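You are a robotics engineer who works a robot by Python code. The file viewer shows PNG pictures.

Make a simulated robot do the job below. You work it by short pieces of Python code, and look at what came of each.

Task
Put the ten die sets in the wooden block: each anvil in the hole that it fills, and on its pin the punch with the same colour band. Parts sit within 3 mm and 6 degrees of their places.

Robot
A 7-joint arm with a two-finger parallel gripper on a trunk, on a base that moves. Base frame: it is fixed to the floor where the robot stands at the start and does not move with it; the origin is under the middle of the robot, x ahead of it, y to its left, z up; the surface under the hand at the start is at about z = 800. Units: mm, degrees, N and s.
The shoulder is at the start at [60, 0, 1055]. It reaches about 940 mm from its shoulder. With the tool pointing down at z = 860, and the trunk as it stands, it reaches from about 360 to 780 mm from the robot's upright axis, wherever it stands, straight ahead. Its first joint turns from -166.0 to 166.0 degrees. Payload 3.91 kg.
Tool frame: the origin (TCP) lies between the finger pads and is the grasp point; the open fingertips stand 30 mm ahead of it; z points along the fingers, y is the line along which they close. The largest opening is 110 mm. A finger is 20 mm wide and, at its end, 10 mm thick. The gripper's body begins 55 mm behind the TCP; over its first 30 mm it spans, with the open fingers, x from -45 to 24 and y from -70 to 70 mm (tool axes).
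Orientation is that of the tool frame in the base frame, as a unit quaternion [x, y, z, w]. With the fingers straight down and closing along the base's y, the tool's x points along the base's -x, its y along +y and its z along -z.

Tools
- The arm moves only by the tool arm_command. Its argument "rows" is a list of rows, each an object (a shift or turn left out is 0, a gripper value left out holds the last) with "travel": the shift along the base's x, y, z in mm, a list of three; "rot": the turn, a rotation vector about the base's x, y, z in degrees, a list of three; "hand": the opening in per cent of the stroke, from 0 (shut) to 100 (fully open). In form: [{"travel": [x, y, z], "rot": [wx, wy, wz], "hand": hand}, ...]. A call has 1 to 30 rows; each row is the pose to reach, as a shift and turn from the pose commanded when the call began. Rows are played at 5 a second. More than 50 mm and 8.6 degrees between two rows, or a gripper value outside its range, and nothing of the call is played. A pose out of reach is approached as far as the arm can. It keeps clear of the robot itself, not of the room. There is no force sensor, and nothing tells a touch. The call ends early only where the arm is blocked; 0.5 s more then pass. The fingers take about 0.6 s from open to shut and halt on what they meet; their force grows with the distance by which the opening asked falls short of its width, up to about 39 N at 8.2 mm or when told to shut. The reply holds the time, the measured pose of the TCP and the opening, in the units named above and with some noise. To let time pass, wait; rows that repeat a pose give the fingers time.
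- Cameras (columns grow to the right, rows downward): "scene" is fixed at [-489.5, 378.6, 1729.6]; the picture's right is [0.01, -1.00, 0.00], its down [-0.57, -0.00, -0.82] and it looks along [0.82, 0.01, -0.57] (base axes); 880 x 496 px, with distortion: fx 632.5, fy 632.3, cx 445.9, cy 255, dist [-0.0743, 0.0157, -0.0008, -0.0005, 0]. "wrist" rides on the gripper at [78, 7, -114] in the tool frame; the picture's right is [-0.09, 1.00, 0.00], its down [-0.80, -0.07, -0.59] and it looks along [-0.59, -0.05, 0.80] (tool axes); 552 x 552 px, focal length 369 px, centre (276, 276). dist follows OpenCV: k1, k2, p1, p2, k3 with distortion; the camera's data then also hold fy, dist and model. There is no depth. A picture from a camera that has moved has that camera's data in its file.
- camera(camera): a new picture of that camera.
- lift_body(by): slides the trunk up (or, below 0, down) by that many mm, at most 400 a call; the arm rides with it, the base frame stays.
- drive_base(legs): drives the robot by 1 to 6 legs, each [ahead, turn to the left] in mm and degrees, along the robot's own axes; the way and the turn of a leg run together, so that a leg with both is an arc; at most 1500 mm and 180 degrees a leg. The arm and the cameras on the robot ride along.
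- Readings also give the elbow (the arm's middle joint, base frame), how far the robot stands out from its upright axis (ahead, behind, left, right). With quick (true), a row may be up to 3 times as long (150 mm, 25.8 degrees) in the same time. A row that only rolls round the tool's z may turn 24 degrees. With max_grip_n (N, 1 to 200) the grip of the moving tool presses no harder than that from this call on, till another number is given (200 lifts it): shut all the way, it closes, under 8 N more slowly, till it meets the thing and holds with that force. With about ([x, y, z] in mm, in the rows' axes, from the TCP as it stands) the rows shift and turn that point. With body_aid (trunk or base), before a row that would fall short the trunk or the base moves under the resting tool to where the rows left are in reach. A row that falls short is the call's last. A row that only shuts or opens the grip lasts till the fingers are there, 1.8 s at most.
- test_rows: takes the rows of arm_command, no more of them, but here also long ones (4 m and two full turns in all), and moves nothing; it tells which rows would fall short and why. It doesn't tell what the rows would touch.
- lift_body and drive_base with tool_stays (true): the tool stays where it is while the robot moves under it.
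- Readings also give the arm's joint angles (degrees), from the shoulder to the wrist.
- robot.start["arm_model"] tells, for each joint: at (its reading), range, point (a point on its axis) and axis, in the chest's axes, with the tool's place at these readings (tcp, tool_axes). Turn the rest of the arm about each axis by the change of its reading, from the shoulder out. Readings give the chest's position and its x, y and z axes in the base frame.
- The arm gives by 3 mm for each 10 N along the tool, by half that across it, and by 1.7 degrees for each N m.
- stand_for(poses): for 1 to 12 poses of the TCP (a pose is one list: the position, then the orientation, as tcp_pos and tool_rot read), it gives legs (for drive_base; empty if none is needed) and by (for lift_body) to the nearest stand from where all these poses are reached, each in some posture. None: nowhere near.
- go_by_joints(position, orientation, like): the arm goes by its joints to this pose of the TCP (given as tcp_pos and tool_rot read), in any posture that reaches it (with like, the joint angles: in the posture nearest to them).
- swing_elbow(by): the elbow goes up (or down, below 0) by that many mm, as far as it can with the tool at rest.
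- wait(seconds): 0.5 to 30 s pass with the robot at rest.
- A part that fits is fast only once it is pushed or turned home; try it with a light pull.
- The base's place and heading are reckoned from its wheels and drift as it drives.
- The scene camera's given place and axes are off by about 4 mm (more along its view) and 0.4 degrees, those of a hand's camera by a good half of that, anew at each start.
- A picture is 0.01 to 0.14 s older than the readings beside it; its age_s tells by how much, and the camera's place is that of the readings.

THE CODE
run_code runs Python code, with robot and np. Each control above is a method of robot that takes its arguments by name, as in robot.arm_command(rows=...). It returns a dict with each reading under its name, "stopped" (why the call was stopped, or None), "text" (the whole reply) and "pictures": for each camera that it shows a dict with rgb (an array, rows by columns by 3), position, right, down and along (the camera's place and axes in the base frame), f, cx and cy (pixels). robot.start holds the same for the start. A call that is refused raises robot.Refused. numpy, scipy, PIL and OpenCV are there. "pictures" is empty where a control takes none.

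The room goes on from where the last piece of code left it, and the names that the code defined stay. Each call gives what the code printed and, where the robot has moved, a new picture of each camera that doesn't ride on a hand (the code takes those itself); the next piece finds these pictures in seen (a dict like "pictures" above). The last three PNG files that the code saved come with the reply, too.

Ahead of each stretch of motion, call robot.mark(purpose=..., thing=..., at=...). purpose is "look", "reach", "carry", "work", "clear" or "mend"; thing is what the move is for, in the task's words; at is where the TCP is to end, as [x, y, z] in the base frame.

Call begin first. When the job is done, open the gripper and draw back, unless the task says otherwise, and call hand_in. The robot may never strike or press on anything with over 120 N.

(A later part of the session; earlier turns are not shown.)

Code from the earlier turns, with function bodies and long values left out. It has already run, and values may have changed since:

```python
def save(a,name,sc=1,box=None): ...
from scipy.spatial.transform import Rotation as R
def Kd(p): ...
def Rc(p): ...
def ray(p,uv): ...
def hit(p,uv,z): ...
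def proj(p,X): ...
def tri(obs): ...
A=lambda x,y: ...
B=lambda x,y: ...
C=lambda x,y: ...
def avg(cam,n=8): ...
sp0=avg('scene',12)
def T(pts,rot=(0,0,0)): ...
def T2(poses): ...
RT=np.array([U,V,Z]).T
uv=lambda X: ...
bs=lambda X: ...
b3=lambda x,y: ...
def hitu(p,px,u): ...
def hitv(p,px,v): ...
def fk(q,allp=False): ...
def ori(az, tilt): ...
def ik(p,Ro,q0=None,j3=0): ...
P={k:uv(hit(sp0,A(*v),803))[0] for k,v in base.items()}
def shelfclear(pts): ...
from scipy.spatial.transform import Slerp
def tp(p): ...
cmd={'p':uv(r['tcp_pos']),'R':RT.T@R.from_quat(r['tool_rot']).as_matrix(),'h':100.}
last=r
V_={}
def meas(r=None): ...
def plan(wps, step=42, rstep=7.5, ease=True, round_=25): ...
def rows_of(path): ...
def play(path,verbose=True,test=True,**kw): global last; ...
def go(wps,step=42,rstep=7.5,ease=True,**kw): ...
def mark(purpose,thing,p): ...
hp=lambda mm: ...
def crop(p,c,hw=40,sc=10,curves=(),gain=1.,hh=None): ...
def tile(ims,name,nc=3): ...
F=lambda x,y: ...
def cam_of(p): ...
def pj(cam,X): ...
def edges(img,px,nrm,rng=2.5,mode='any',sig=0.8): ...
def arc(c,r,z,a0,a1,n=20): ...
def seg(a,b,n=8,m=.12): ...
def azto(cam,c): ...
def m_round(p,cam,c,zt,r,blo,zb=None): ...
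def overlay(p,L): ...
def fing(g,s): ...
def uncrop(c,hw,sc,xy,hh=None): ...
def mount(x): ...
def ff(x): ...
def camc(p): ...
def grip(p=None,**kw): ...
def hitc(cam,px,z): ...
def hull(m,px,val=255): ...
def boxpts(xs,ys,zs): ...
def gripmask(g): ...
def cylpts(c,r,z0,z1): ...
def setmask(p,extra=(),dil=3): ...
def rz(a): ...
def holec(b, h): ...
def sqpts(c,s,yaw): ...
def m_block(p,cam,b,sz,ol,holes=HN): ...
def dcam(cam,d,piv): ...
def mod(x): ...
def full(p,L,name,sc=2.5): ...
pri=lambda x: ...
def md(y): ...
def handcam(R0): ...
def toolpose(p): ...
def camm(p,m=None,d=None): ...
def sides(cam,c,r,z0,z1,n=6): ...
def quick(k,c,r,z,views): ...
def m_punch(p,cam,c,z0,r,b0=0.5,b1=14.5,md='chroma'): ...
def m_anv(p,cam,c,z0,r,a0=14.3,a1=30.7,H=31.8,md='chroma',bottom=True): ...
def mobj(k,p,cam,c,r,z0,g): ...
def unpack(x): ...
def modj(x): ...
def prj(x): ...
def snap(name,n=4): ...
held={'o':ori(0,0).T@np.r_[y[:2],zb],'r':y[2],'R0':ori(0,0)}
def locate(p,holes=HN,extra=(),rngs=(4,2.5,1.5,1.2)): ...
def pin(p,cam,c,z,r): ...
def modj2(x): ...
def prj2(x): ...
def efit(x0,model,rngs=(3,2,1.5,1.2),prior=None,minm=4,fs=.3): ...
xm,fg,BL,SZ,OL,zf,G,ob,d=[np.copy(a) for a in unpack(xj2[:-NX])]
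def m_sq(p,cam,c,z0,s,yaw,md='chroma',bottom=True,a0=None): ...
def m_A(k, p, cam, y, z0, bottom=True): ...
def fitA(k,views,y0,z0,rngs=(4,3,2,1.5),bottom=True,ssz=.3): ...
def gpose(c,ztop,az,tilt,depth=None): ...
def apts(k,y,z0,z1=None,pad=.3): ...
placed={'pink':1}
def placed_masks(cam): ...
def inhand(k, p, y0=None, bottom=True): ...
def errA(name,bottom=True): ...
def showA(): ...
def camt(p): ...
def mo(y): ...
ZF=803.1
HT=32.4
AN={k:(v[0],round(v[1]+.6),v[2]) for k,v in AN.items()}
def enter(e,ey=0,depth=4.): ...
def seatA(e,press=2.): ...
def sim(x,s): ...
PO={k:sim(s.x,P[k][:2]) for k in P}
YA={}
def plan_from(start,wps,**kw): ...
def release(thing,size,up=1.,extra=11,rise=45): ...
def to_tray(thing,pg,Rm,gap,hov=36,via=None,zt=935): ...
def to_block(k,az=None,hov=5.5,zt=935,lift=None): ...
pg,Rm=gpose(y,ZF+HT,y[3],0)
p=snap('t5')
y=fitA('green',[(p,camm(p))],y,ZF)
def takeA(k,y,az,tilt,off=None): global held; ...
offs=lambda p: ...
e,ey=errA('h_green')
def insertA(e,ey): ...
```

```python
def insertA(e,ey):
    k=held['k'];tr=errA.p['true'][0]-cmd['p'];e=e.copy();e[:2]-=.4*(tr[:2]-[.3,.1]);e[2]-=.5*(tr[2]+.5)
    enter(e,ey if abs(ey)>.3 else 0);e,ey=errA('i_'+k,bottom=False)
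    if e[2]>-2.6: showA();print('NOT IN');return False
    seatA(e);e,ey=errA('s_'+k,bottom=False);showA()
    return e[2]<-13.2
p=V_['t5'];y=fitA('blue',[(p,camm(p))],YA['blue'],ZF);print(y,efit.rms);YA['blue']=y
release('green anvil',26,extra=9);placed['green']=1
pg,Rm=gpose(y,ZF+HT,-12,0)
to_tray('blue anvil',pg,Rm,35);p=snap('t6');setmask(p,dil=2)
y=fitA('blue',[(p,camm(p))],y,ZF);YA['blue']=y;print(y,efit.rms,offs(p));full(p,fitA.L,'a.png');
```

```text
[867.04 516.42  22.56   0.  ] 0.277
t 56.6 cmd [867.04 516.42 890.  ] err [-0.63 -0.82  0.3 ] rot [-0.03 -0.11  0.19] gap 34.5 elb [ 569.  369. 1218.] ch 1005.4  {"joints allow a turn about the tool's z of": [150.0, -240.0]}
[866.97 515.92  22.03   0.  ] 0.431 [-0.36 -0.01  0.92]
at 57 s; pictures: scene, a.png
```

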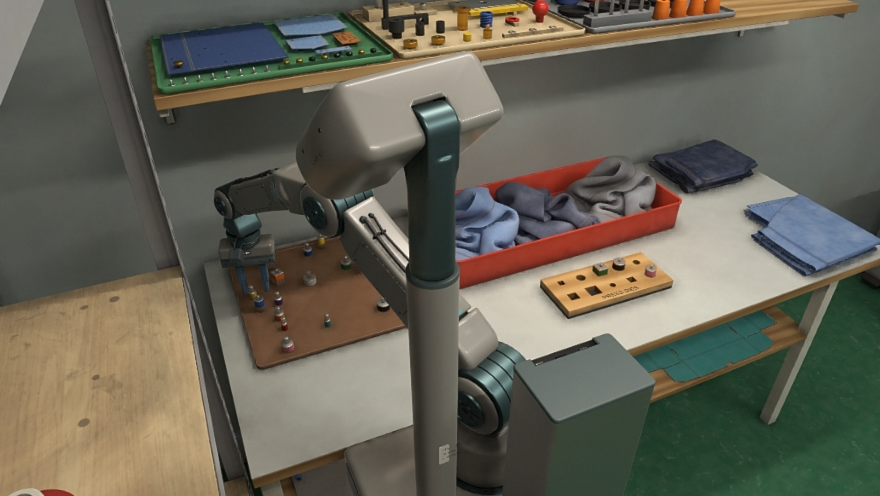

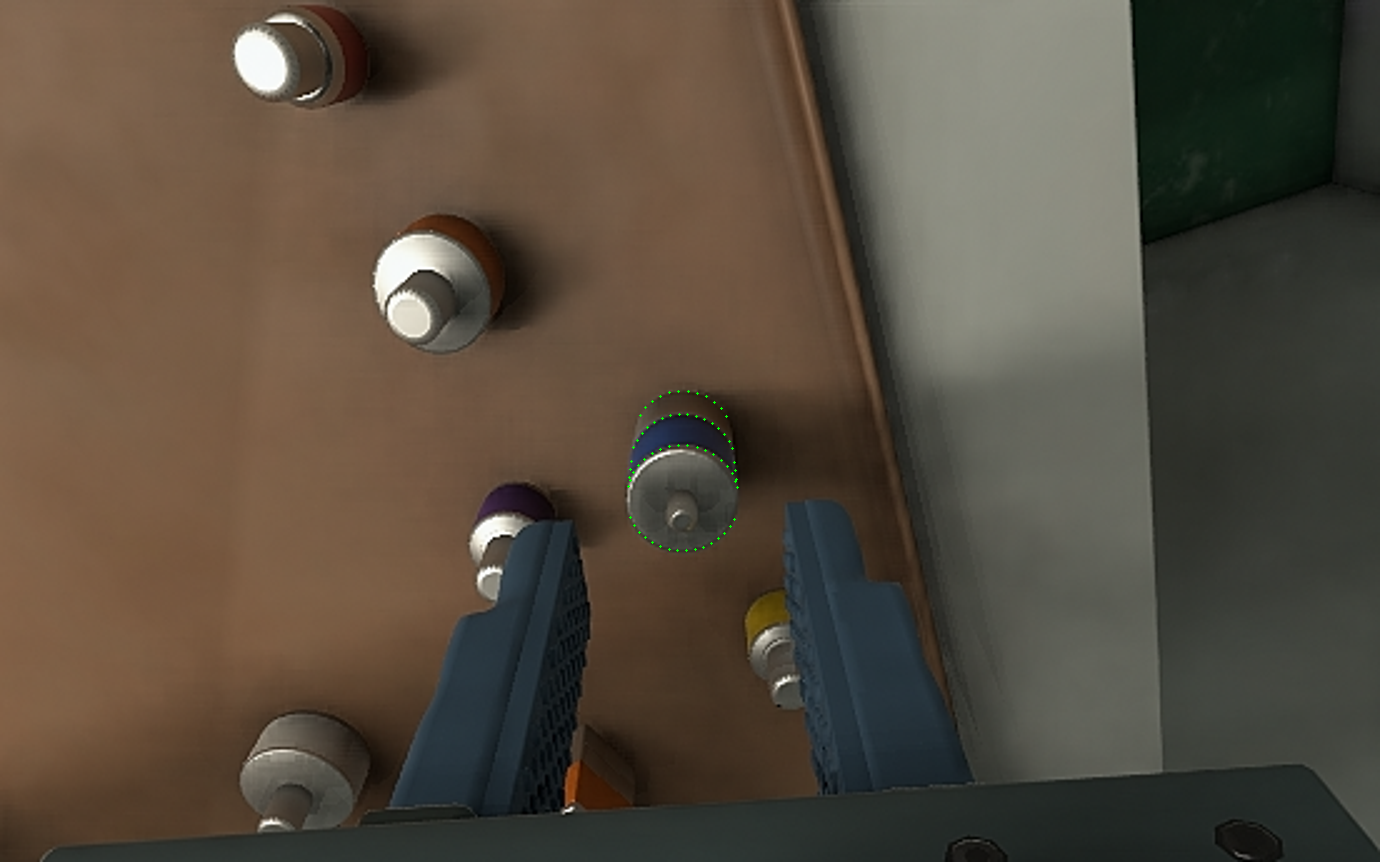

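```python
takeA('blue',y,-12,0,offs(p)*.4)
to_block('blue',az=-8);e,ey=errA('h_blue');showA()
```

```text
t 58.1 cmd [867.12 515.92 853.63] err [ 0.77 -0.21  0.47] rot [-0.03 -0.11  0.19] gap 21.0 elb [ 581.  373. 1200.] ch 1005.4  {"joints allow a turn about the tool's z of": [160.0, -240.0]}
in hand [-0.38  0.   22.39  0.  ] -50.873968963583366 0.258 48
t 62.9 cmd [ 677.45 -207.89  878.34] err [ 2.23 -1.31  0.56] rot [0.42 0.24 0.11] gap 21.0 elb [ 496.   30. 1266.] ch 1005.4  {"joints allow a turn about the tool's z of": [250.0, -170.0]}
y [-0.36 -0.   22.48  0.  ] 0.266 | d [ 0.24 -0.3  -0.09  0.03  0.06 -0.08] 0.166 160 | true-cmd [ 1.61 -1.35  0.59] 
 bottom-hole [ 1.46 -1.08  6.09] yaw err 0 lean [0.36 0.27]
at 63 s; pictures: scene, b.png, a.png
```

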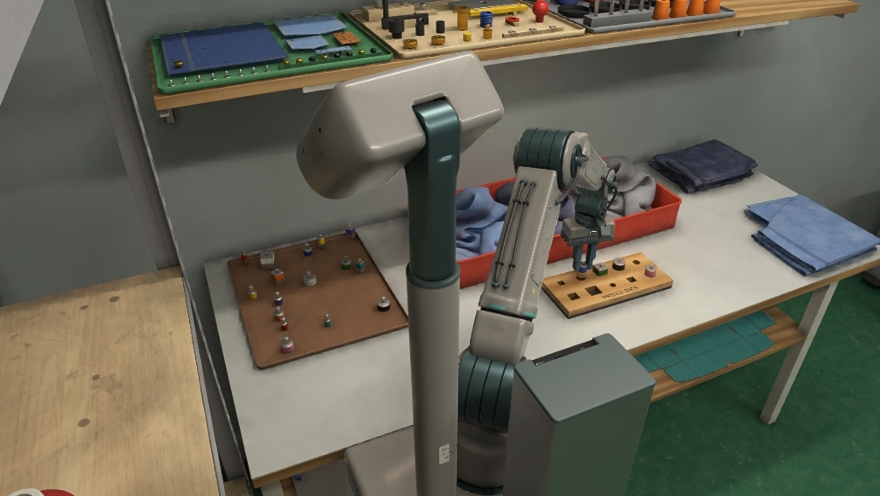

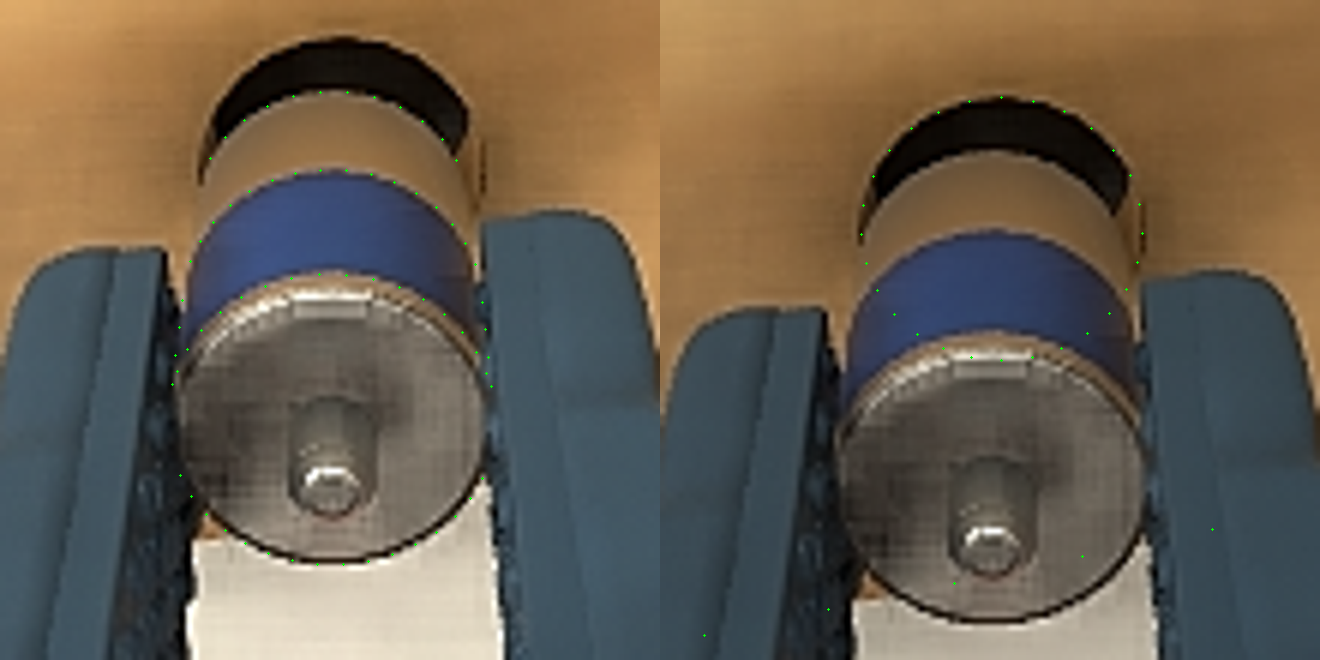

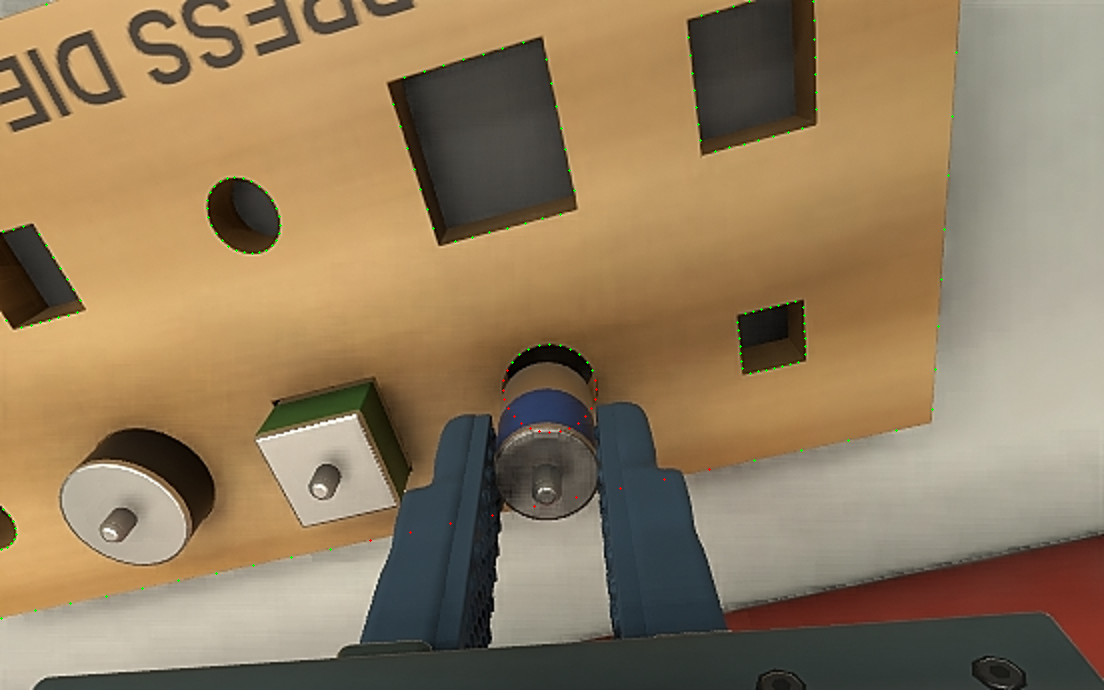

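```python
print(insertA(e,ey))
```

```text
t 63.9 cmd [ 676.51 -207.39  868.79] err [ 0.69 -1.49 -0.19] rot [0.39 0.13 0.11] gap 21.0 elb [ 499.   25. 1262.] ch 1005.4  {"joints allow a turn about the tool's z of": [250.0, -170.0]}
y [-0.75  0.01 21.82  0.  ] 0.35 | d [ 0.19  0.86 -0.34  0.04 -0.01 -0.12] 0.185 145 | true-cmd [ 0.99 -0.23  0.1 ] 
 bottom-hole [-0.43  0.47 -3.94] yaw err 0 lean [0.29 0.21]
t 64.6 cmd [ 676.77 -207.67  856.33] err [ 0.73 -1.77  2.57] rot [0.28 0.16 0.11] gap 21.0 elb [ 500.   26. 1259.] ch 1005.5  {"joints allow a turn about the tool's z of": [250.0, -170.0]}
y [-0.78 -0.   21.85  0.  ] 0.27 | d [ 0.21  1.31 -0.04 -0.04 -0.02 -0.04] 0.192 137 | true-cmd [0.84 0.26 1.85] 
 bottom-hole [ -0.28   0.62 -14.66] yaw err 0 lean [0.23 0.14]
True
at 65 s; pictures: scene, b.png, a.png
```

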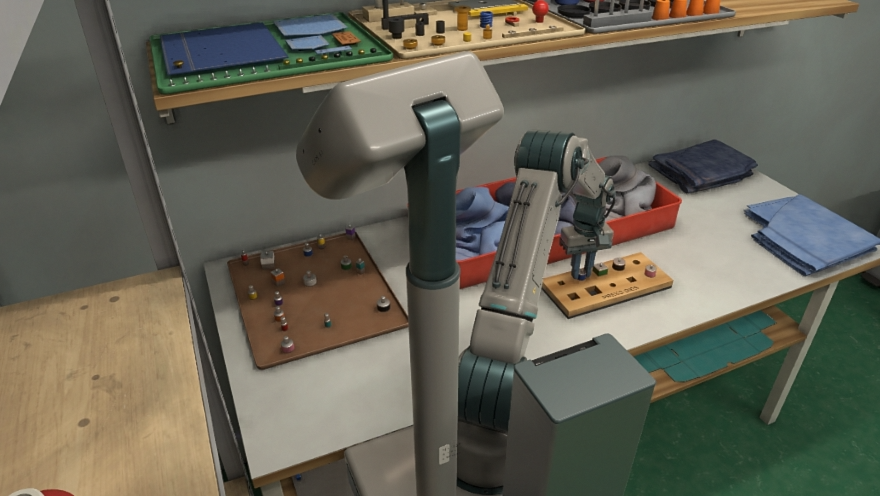

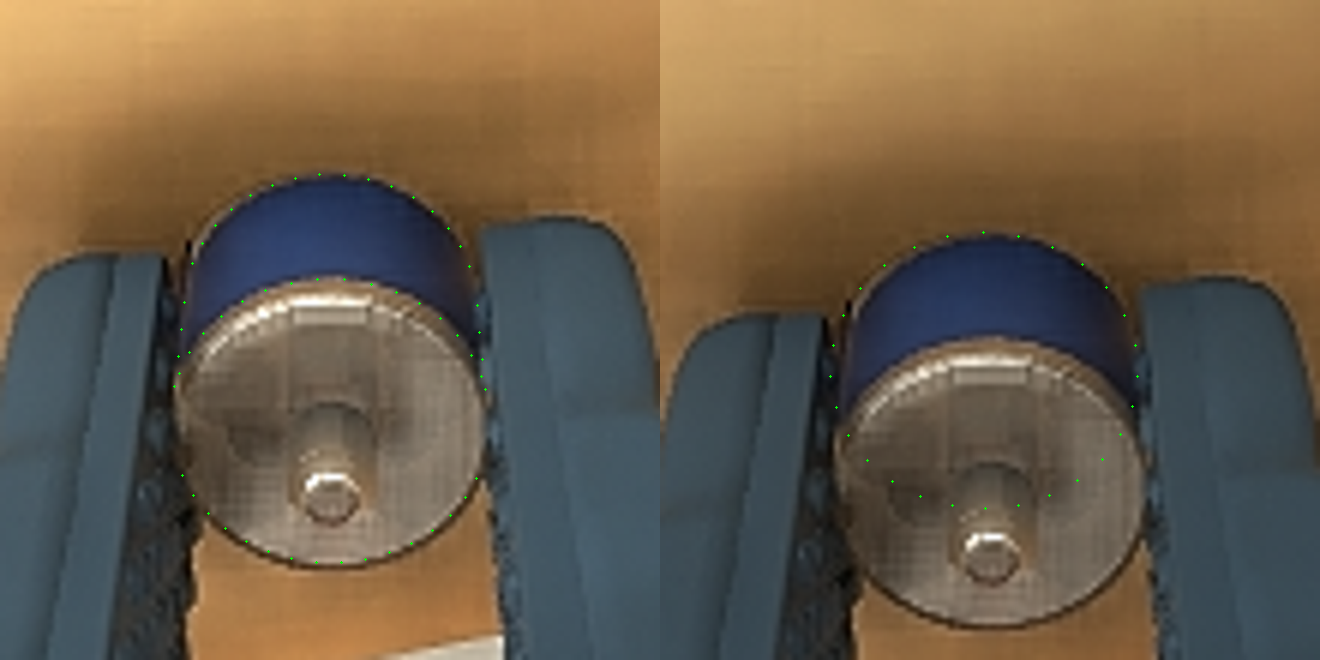

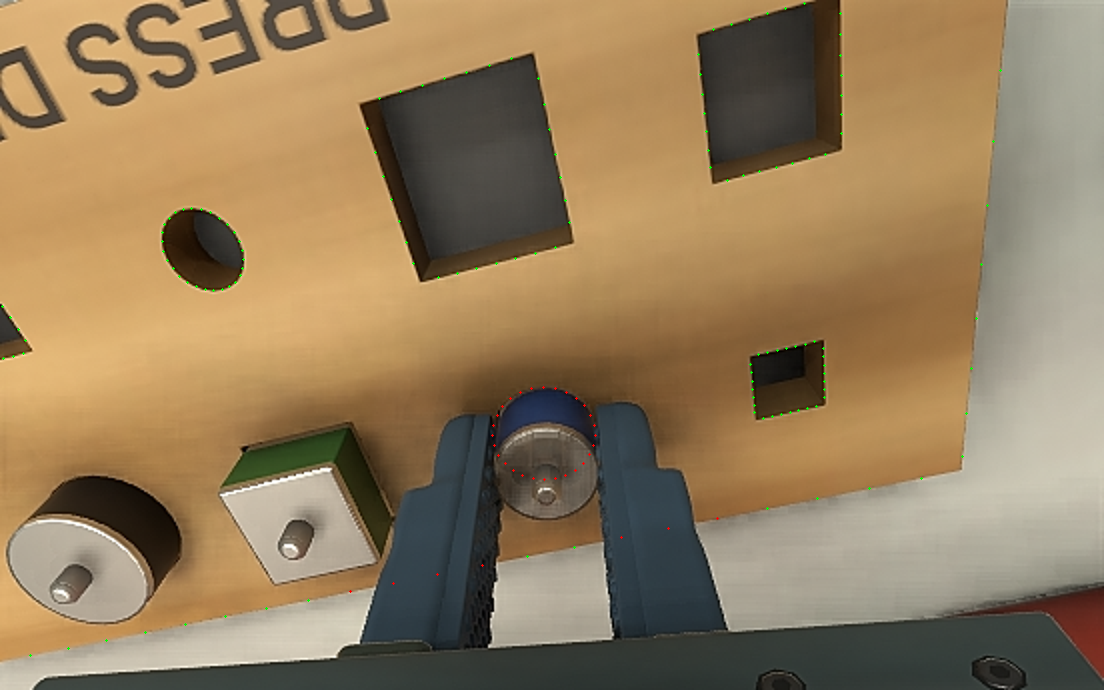

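```python
release('blue anvil',22,up=2,extra=10);placed['blue']=1
y=YA['teal'];pg,Rm=gpose(y,ZF+HT,y[3],0)
to_tray('teal anvil',pg,Rm,30);p=snap('t7');setmask(p,dil=2)
y=fitA('teal',[(p,camm(p))],y,ZF);YA['teal']=y;print(y,efit.rms,offs(p));full(p,fitA.L,'a.png');
```

```text
t 70.0 cmd [919.38 265.49 890.  ] err [-1.15 -0.71 -1.5 ] rot [0.11 0.01 0.1 ] gap 30.9 elb [ 597.  231. 1230.] ch 1005.4  {"joints allow a turn about the tool's z of": [230.0, -170.0]}
[918.92 265.59  14.2   30.89] 0.349 [-0.85 -0.77 -1.44]
at 70 s; pictures: scene, a.png
```

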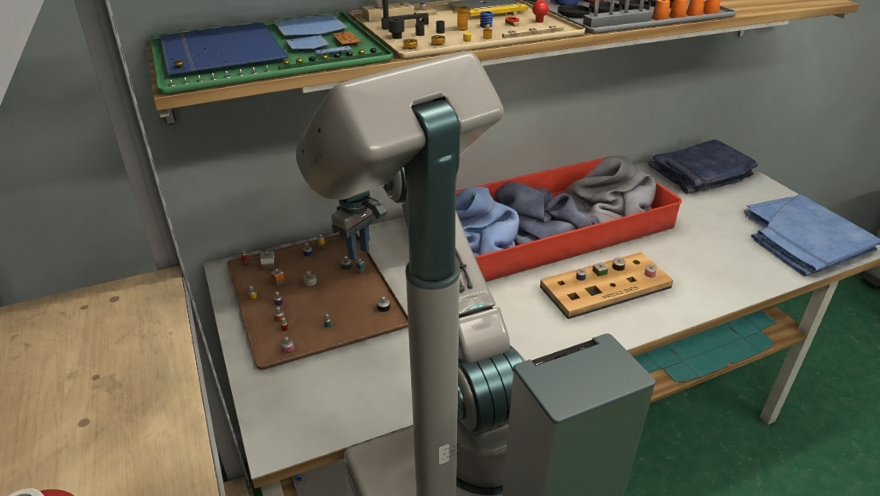

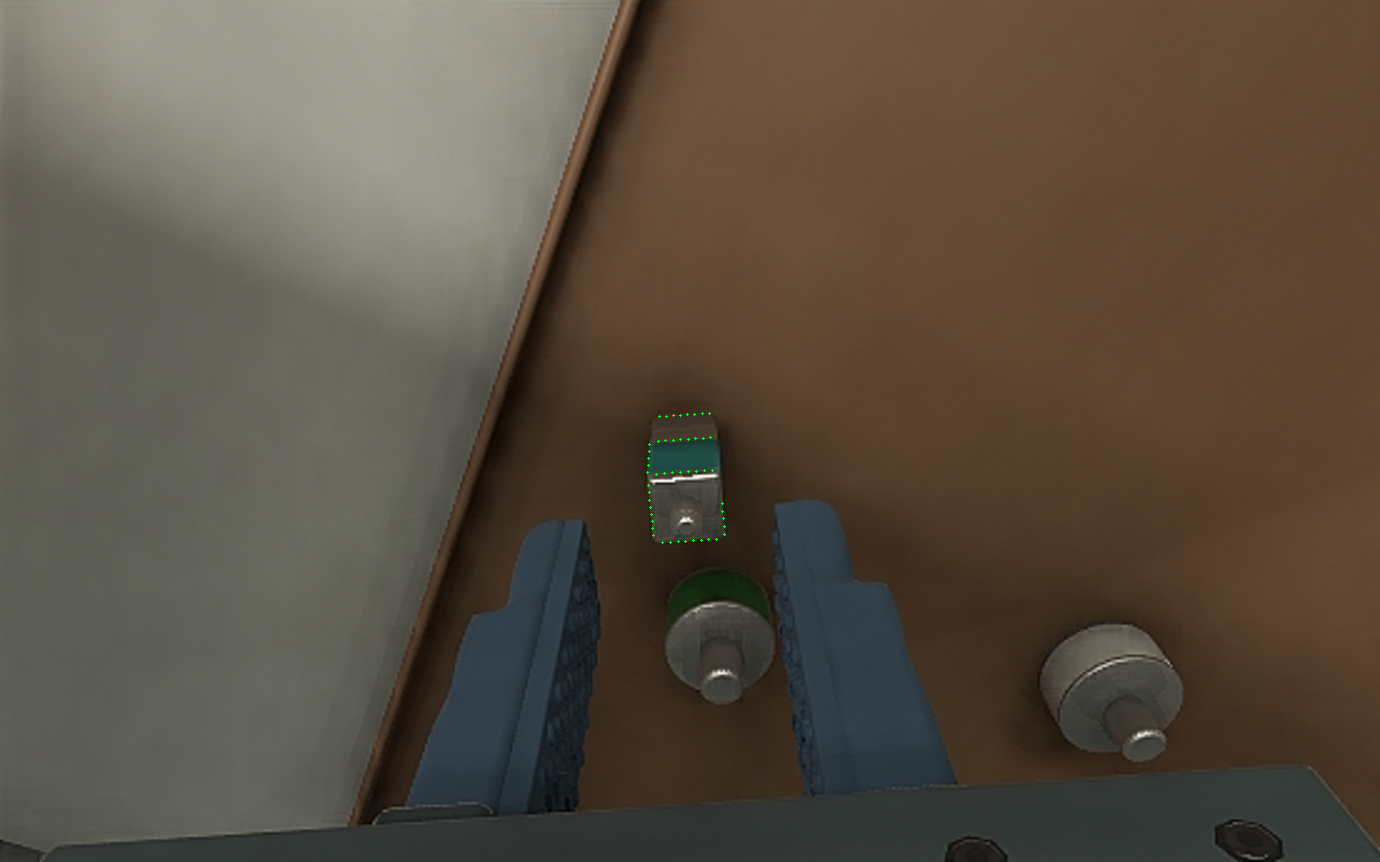

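```python
takeA('teal',y,31.2,0,offs(p)*.5)
to_block('teal');e,ey=errA('h_teal');showA()
```

```text
t 71.4 cmd [919.34 265.98 854.72] err [ 0.52  0.28 -0.62] rot [0.   0.   0.05] gap 12.8 elb [ 608.  233. 1218.] ch 1005.4  {"joints allow a turn about the tool's z of": [230.0, -170.0]}
in hand [-908.47 1498.76   14.     31.2 ] -50.623463753670194 0.0 0
Traceback (most recent call last):
  File "code40", line 3, in <module>
    to_block('teal');e,ey=errA('h_teal');showA()
    ~~~~~~~~^^^^^^^^
  File "code33", line 23, in to_block
    go((lift or [(c+[0,0,30],None),(c+[-6,-4,68],None)])+[([700,70,zt+5],Rh),(tgt+[0,25,58],Rm),(tgt+[0,0,26],Rm),(tgt,Rm)])
    ~~^^^^^^^^^^^^^^^^^^^^^^^^^^^^^^^^^^^^^^^^^^^^^^^^^^^^^^^^^^^^^^^^^^^^^^^^^^^^^^^^^^^^^^^^^^^^^^^^^^^^^^^^^^^^^^^^^^^^^^
  File "code12", line 51, in go
    def go(wps,step=42,rstep=7.5,ease=True,**kw): return play(plan(wps,step,rstep,ease),**kw)
                                                         ~~~~^^^^^^^^^^^^^^^^^^^^^^^^^^^^^^^^
  File "code12", line 42, in play
    if 'every row' not in t: raise RuntimeError(t)
                             ^^^^^^^^^^^^^^^^^^^^^
RuntimeError: would fall short: row 20, 21, 22, 23, 24, 25, 26, 27, 28, 29, 30 (row 20: the arm is stretched; short by 21.0 mm and 0.0 degrees; no clear posture reaches the last pose from here; with body_aid the robot looks for a place from which the rows are in reach)
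at 71 s; pictures: scene
```

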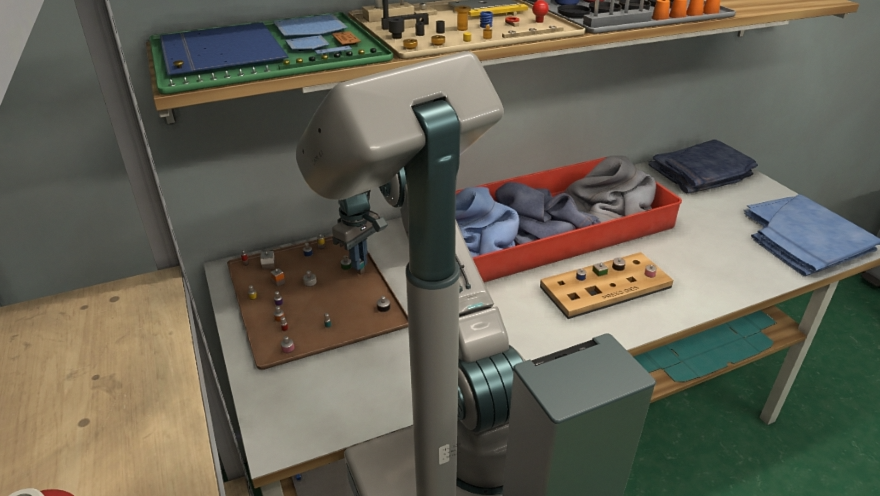

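```python
def fitA(k,views,y0,z0,rngs=(4,3,2,1.5),bottom=True,ssz=.3,pri=None):
    m_sq.fix={};y0=np.array(y0,float)
    mo=lambda y:sum([m_A(k,p,cam,y,z0,bottom) for p,cam in views],[])
    y=efit(y0,mo,rngs=rngs,prior=lambda y:np.r_[(y[2]-AN[k][1])*.25/ssz,(y[3]-y0[3])*(.02 if AN[k][0] else 1),(y[:2]-y0[:2])*.05,pri(y) if pri else []]);fitA.L=mo(y)
    assert np.linalg.norm(y[:2]-y0[:2])<8 and efit.n>15,(y,efit.n)
    return y
def inhand(k,p,y0=None,bottom=True):
    q=dict(p);q['mask']=gripmask(p['gap']+1.5);hc=handcam(held['R0']);n=held['R0'][:2,1];azr=np.degrees(np.arctan2(-n[0],n[1]))
    pri=lambda y:np.r_[(y[:2]@n-.03)*.25/.08,(y[3]-azr+.3)*.25/.3*AN[k][0]]
    y=fitA(k,[(q,hc)],held['y'] if y0 is None else y0,held['zb'],rngs=(3,2,1.5,1.2),bottom=bottom,pri=pri,ssz=.12);held['y']=y
    held['o']=held['R0'].T@np.r_[y[:2],held['zb']];held['px']=pj(hc,apts(k,y,held['zb']))
    inhand.im=crop(q,pj(hc,[y[0],y[1],held['zb']+18]),55,6,overlay(q,fitA.L),1.3);return y
print(inhand('teal',V_['g_teal'],[0,0,14,31.2]),efit.rms,efit.n);tile([inhand.im],'a.png')
```

```text
[-0.84 -0.48 14.22 31.16] 0.529 32
at 71 s; pictures: a.png
```

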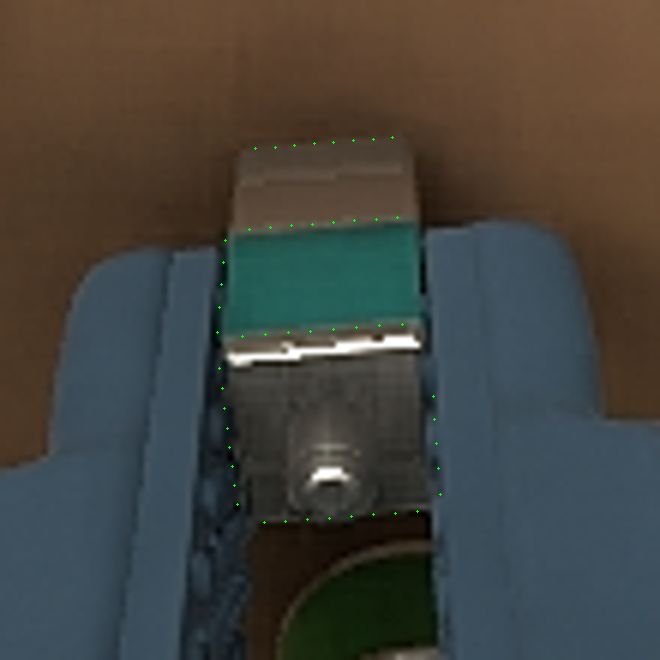

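```python
to_block('teal');e,ey=errA('h_teal');showA()
```

```text
t 75.2 cmd [ 677.24 -153.6   878.09] err [-0.86 -2.04  1.31] rot [-0.2   0.16  0.17] gap 12.8 elb [ 490.   63. 1290.] ch 1005.5  {"joints allow a turn about the tool's z of": [260.0, -170.0]}
y [-0.88 -0.5  14.24 31.06] 0.549 | d [ 0.34  1.06 -0.03  0.11  0.12 -0.09] 0.219 98 | true-cmd [ 0.15 -0.21  1.05] 
 bottom-hole [ 0.01 -0.31  6.56] yaw err -0.23 lean [-0.27  0.13]
at 75 s; pictures: scene, b.png, a.png
```

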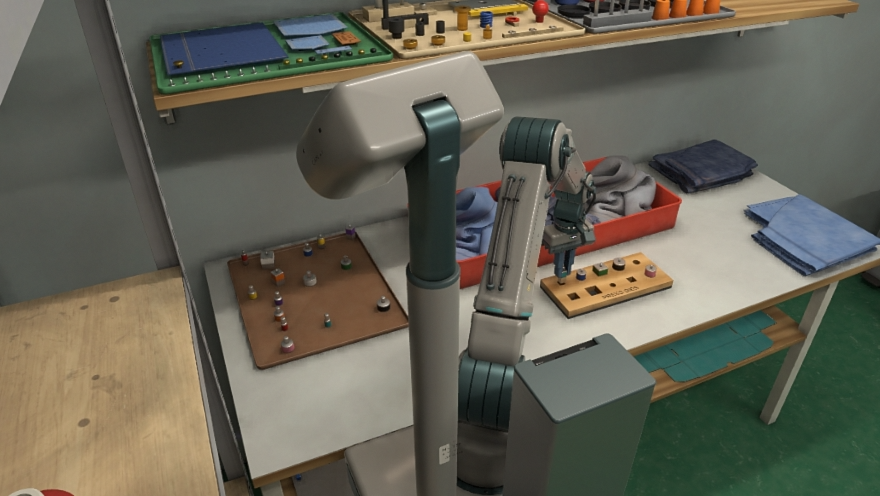

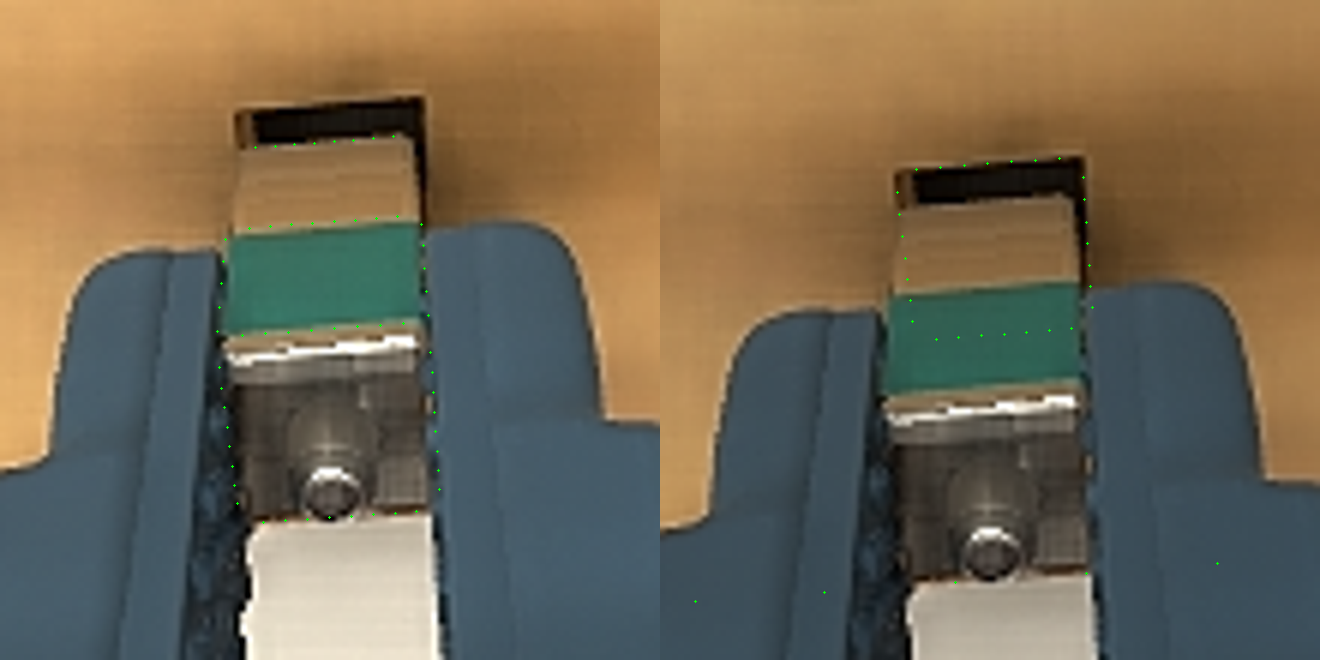

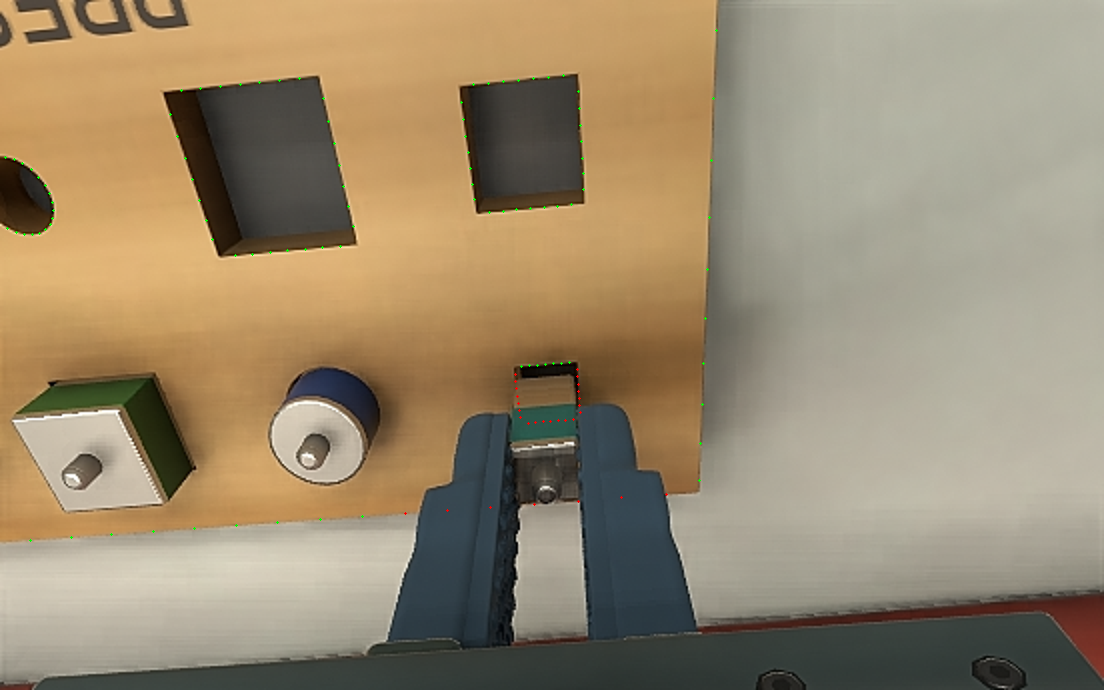

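```python
print(insertA(e,ey))
# what the scene picture tells about the turn of the remaining squares
spb=tp(sp0)
ims=[]
for k in('Aorange','Awhite','Apurple'):
    c=proj(spb,P[k]+[0,0,20])[0];ims.append(crop(spb,c,14,18,(),1.6))
tile(ims,'c.png')
```

```text
t 76.4 cmd [ 677.17 -153.41  868.31] err [ 0.69 -0.58  1.19] rot [ 0.07 -0.25  0.04] gap 12.8 elb [ 493.   57. 1285.] ch 1005.5  {"joints allow a turn about the tool's z of": [260.0, -170.0]}
y [-1.01 -0.59 13.8  31.26] 0.658 | d [ 0.11  0.63 -0.1   0.16  0.09 -0.05] 0.229 82 | true-cmd [0.2  0.27 0.44] 
 bottom-hole [-0.06  0.58 -3.84] yaw err -0.08 lean [-0.01  0.  ]
t 77.1 cmd [ 677.21 -153.76  855.75] err [ 0.18 -0.57  2.15] rot [ 0.2  -0.16  0.06] gap 12.8 elb [ 496.   54. 1282.] ch 1005.6  {"joints allow a turn about the tool's z of": [260.0, -170.0]}
y [-0.99 -0.6  13.91 31.21] 0.547 | d [ 0.2   1.02  0.65  0.06  0.07 -0.05] 0.237 75 | true-cmd [0.26 0.57 2.7 ] 
 bottom-hole [  0.1    0.53 -14.14] yaw err -0.07 lean [ 0.02 -0.06]
True
at 77 s; pictures: scene, b.png, a.png, c.png
```

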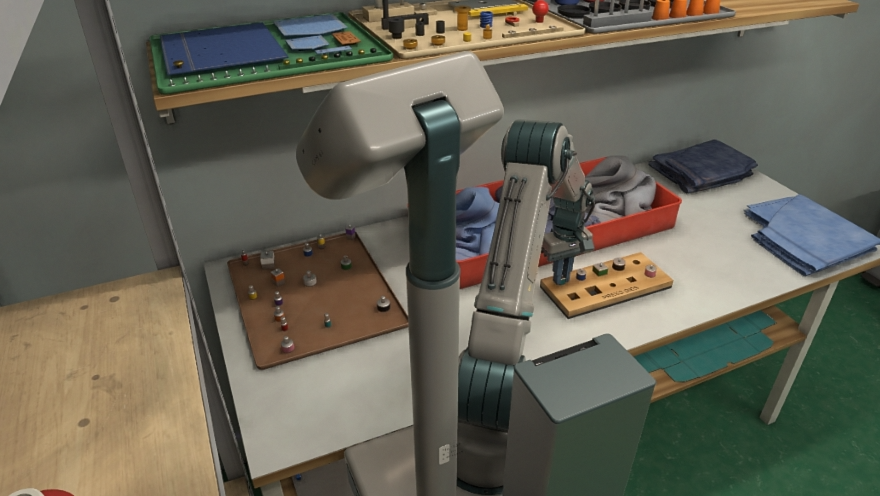

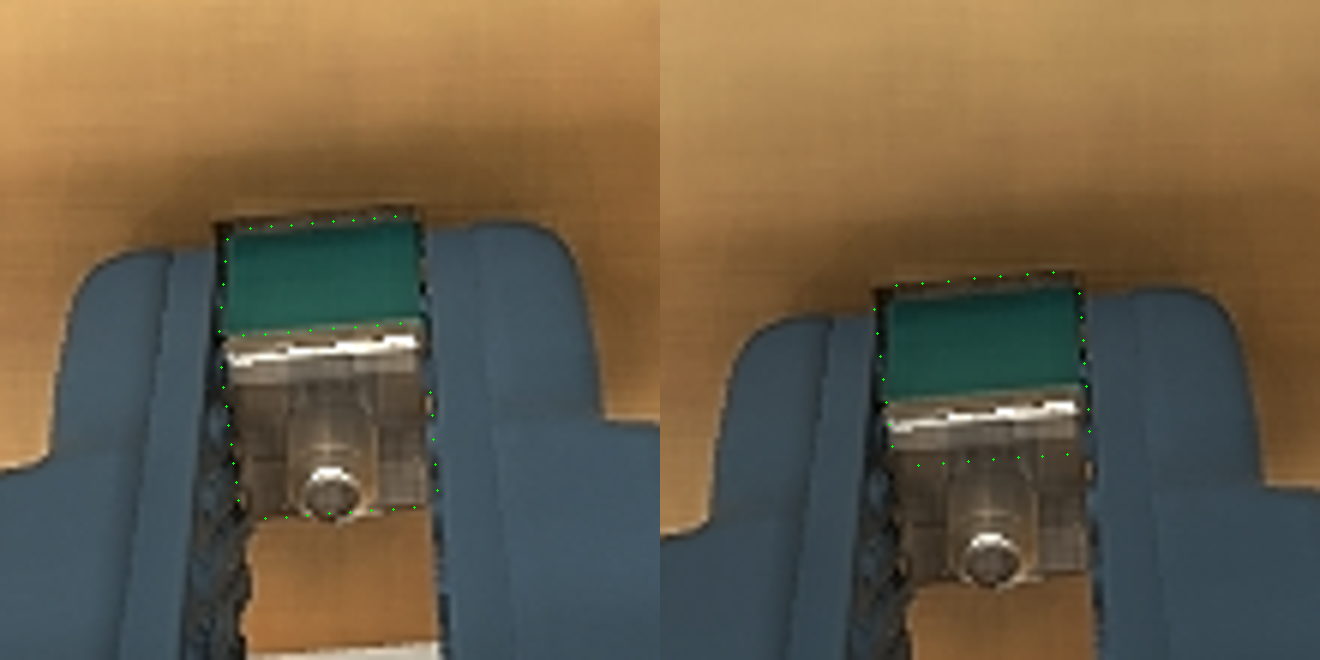

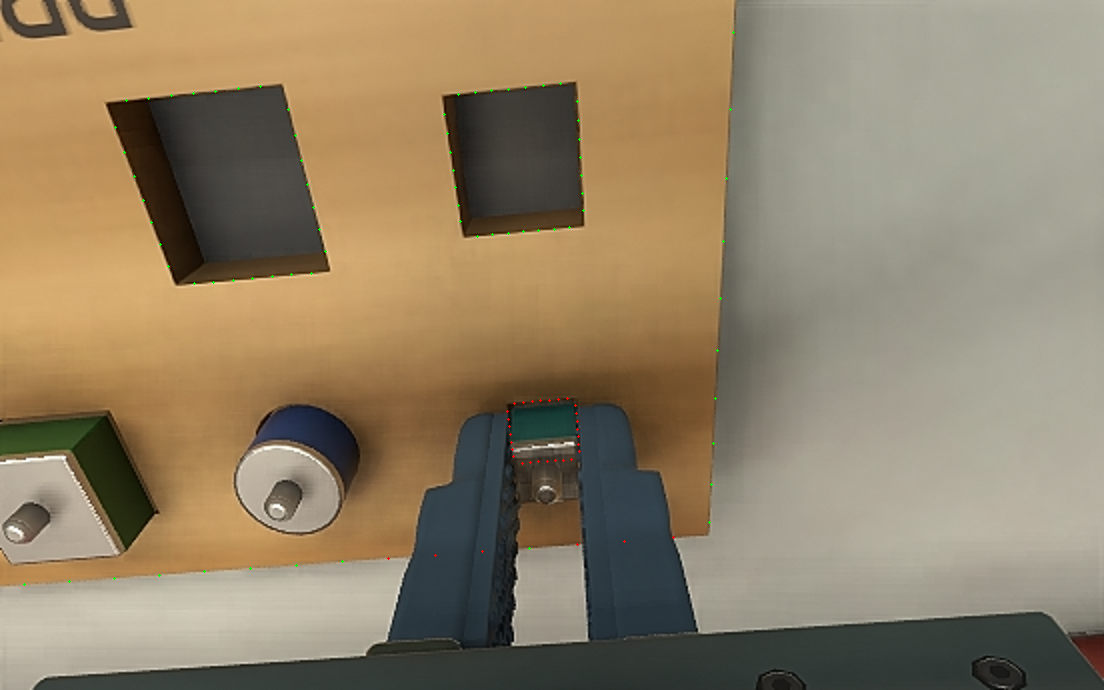

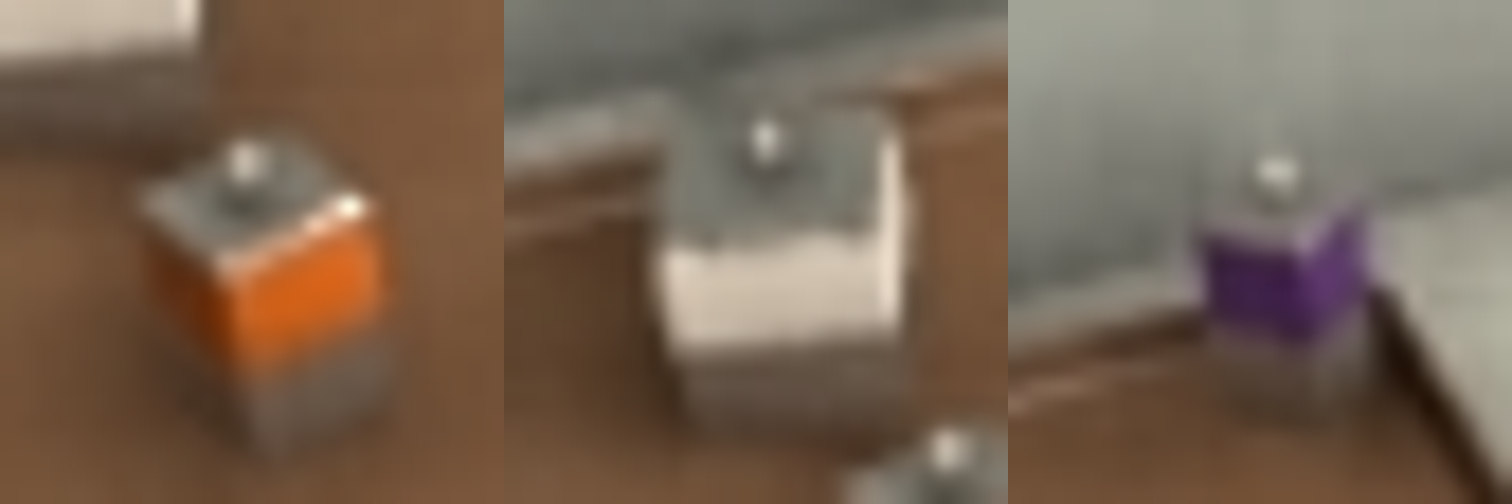

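```python
def sc_pts(k,xy,z):
    c=proj(spb,P[k]+[0,0,20])[0];return hit(spb,[uncrop(c,14,18,(x%504,y)) for x,y in xy],z)
ang=lambda d:np.degrees(np.arctan2(d[1],d[0]))
a=sc_pts('Aorange',[(135,200),(225,272),(375,205)],835);print(ang(a[0]-a[1]),ang(a[2]-a[1]),np.linalg.norm(np.diff(a,axis=0),axis=1))
a=sc_pts('Awhite',[(668,348),(895,330)],818);print(ang(a[0]-a[1]),np.linalg.norm(a[0]-a[1]))
a=sc_pts('Apurple',[(1205,320),(1300,345),(1368,300)],818);print(ang(a[0]-a[1]),ang(a[2]-a[1]),np.linalg.norm(np.diff(a,axis=0),axis=1))
CH=uv(last['chest position']);CR=RT.T@np.array(last['chest axes']).T
def chk(pg,Rm):
    q,e=ik(CR.T@(pg-CH),CR.T@Rm);pts=fk(q,True)[2]@CR.T+CH
    return 'err %.1f'%e,q.round(),'shelf',round(shelfclear(pts+[17,0,0]))
for k,az,tl in(('Aorange',20,0),('Aorange',20,12),('Awhite',-10,20),('Awhite',-10,25),('Ared',20,30),('Ared',20,35),('Ayellow',0,20),('Ayellow',0,25),('Apurple',-42,30),('Apurple',-42,40),('Apurple',48,40),('Pblue',10,20),('Pyellow',20,0),('Pyellow',20,10)):
    pg,Rm=gpose(PO[k],ZF+HT,az,tl);print(k,az,tl,chk(pg,Rm),chk(pg+[-6,-4,68],Rm))
```

```text
21.410646533908615 -71.61759504096082 [22.21 22.38]
74.91050452472577 30.887669332215907
42.56892969849533 -58.33470766505048 [16.27 14.8 ]
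Aorange 20 0 ('err 0.0', array([-18.,  66.,   0.,  42.,   0.,  72.,  -0.]), 'shelf', 191) ('err 0.0', array([-17.,  60.,   0.,  41.,   0.,  78.,  -0.]), 'shelf', 150)
Aorange 20 12 ('err 0.0', array([-18.,  56.,   0.,  63.,   0.,  49.,  -0.]), 'shelf', 159) ('err 0.0', array([-17.,  50.,   0.,  63.,   0.,  56.,  -0.]), 'shelf', 124)
Awhite -10 20 ('err 0.0', array([-19.,  71.,  -0.,  33., -12.,  59.,  36.]), 'shelf', 217) ('err 0.0', array([-19.,  65.,  -0.,  33., -11.,  65.,  35.]), 'shelf', 172)
Awhite -10 25 ('err 0.0', array([-20.,  66.,  -0.,  44., -17.,  50.,  41.]), 'shelf', 201) ('err 0.0', array([-20.,  61.,  -0.,  44., -16.,  55.,  39.]), 'shelf', 158)
Ared 20 30 ('err 0.0', array([-19.,  72.,  -0.,  33.,  -1.,  45.,   2.]), 'shelf', 227) ('err 0.0', array([-19.,  66.,   0.,  34.,  -1.,  50.,   2.]), 'shelf', 180)
Ared 20 35 ('err 0.0', array([-19.,  67.,  -0.,  45.,  -2.,  33.,   3.]), 'shelf', 211) ('err 0.0', array([-19.,  61.,   0.,  46.,  -1.,  38.,   2.]), 'shelf', 166)
Ayellow 0 20 ('err 0.0', array([-7., 68., -0., 40., -4., 53., 11.]), 'shelf', 202) ('err 0.0', array([-6., 62., -0., 40., -3., 58., 10.]), 'shelf', 157)
Ayellow 0 25 ('err 0.0', array([-7., 63., -0., 50., -6., 42., 12.]), 'shelf', 187) ('err 0.0', array([-7., 58., -0., 50., -5., 48., 11.]), 'shelf', 142)
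Apurple -42 30 ('err 0.0', array([ -6.,  71.,  -0.,  35., -27.,  57.,  62.]), 'shelf', 223) ('err 0.0', array([ -6.,  65.,  -0.,  36., -26.,  61.,  59.]), 'shelf', 175)
Apurple -42 40 ('err 0.0', array([ -8.,  67.,  -0.,  48., -44.,  47.,  78.]), 'shelf', 210) ('err 0.0', array([ -8.,  60.,  -0.,  50., -41.,  51.,  73.]), 'shelf', 163)
Apurple 48 40 ('err 0.0', array([  9.,  68.,   0.,  46.,  44.,  50., -79.]), 'shelf', 215) ('err 0.0', array([  9.,  62.,   0.,  47.,  41.,  54., -75.]), 'shelf', 168)
Pblue 10 20 ('err 0.0', array([-9., 63., -0., 49., -1., 48.,  1.]), 'shelf', 185) ('err 0.0', array([-9., 58., -0., 48., -0., 54.,  1.]), 'shelf', 141)
Pyellow 20 0 ('err 0.0', array([-24.,  64.,  -0.,  45.,   0.,  71.,   6.]), 'shelf', 190) ('err 0.0', array([-24.,  59.,  -0.,  44.,   0.,  77.,   6.]), 'shelf', 150)
Pyellow 20 10 ('err 0.0', array([-24.,  56.,  -0.,  62.,  -1.,  52.,   7.]), 'shelf', 167) ('err 0.0', array([-24.,  50.,  -0.,  61.,  -1.,  58.,   7.]), 'shelf', 133)
at 77 s; pictures: none, as the robot has not moved
```

```python
release('teal anvil',14,up=2,extra=12);placed['teal']=1
y=np.r_[PO['Aorange'],22,20.5];pg,Rm=gpose(y,ZF+HT,y[3],15)
mark('reach','orange anvil',pg)
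go([([690,-80,935],None,None),([700,70,940],ori(8,5),hp(42)),(pg+[-15,-30,85],Rm,hp(42))]);p=snap('t8');setmask(p,dil=2);full(p,[],'b.png')
go([(pg+[0,0,36],Rm,hp(40))]);p=snap('t9');setmask(p,dil=2)
y=fitA('orange',[(p,camm(p))],y,ZF,rngs=(6,4,2,1.5));YA['orange']=y;print(y,efit.rms,offs(p));full(p,fitA.L,'a.png');
```

```text
t 82.5 cmd [933.37 426.44 939.07] err [ 1.23 -0.5  -0.47] rot [-0.06  0.37 -0.34] gap 41.8 elb [ 571.  303. 1250.] ch 1005.5  {"joints allow a turn about the tool's z of": [200.0, -200.0]}
t 83.7 cmd [948.37 456.44 890.07] err [ 1.07 -2.93 -1.27] rot [-0.09  0.24 -0.09] gap 40.3 elb [ 591.  323. 1214.] ch 1005.5  {"joints allow a turn about the tool's z of": [200.0, -200.0]}
[953.09 461.23  22.22  21.91] 0.323 [ 1.03 -1.73 -0.28]
at 84 s; pictures: scene, b.png, a.png
```

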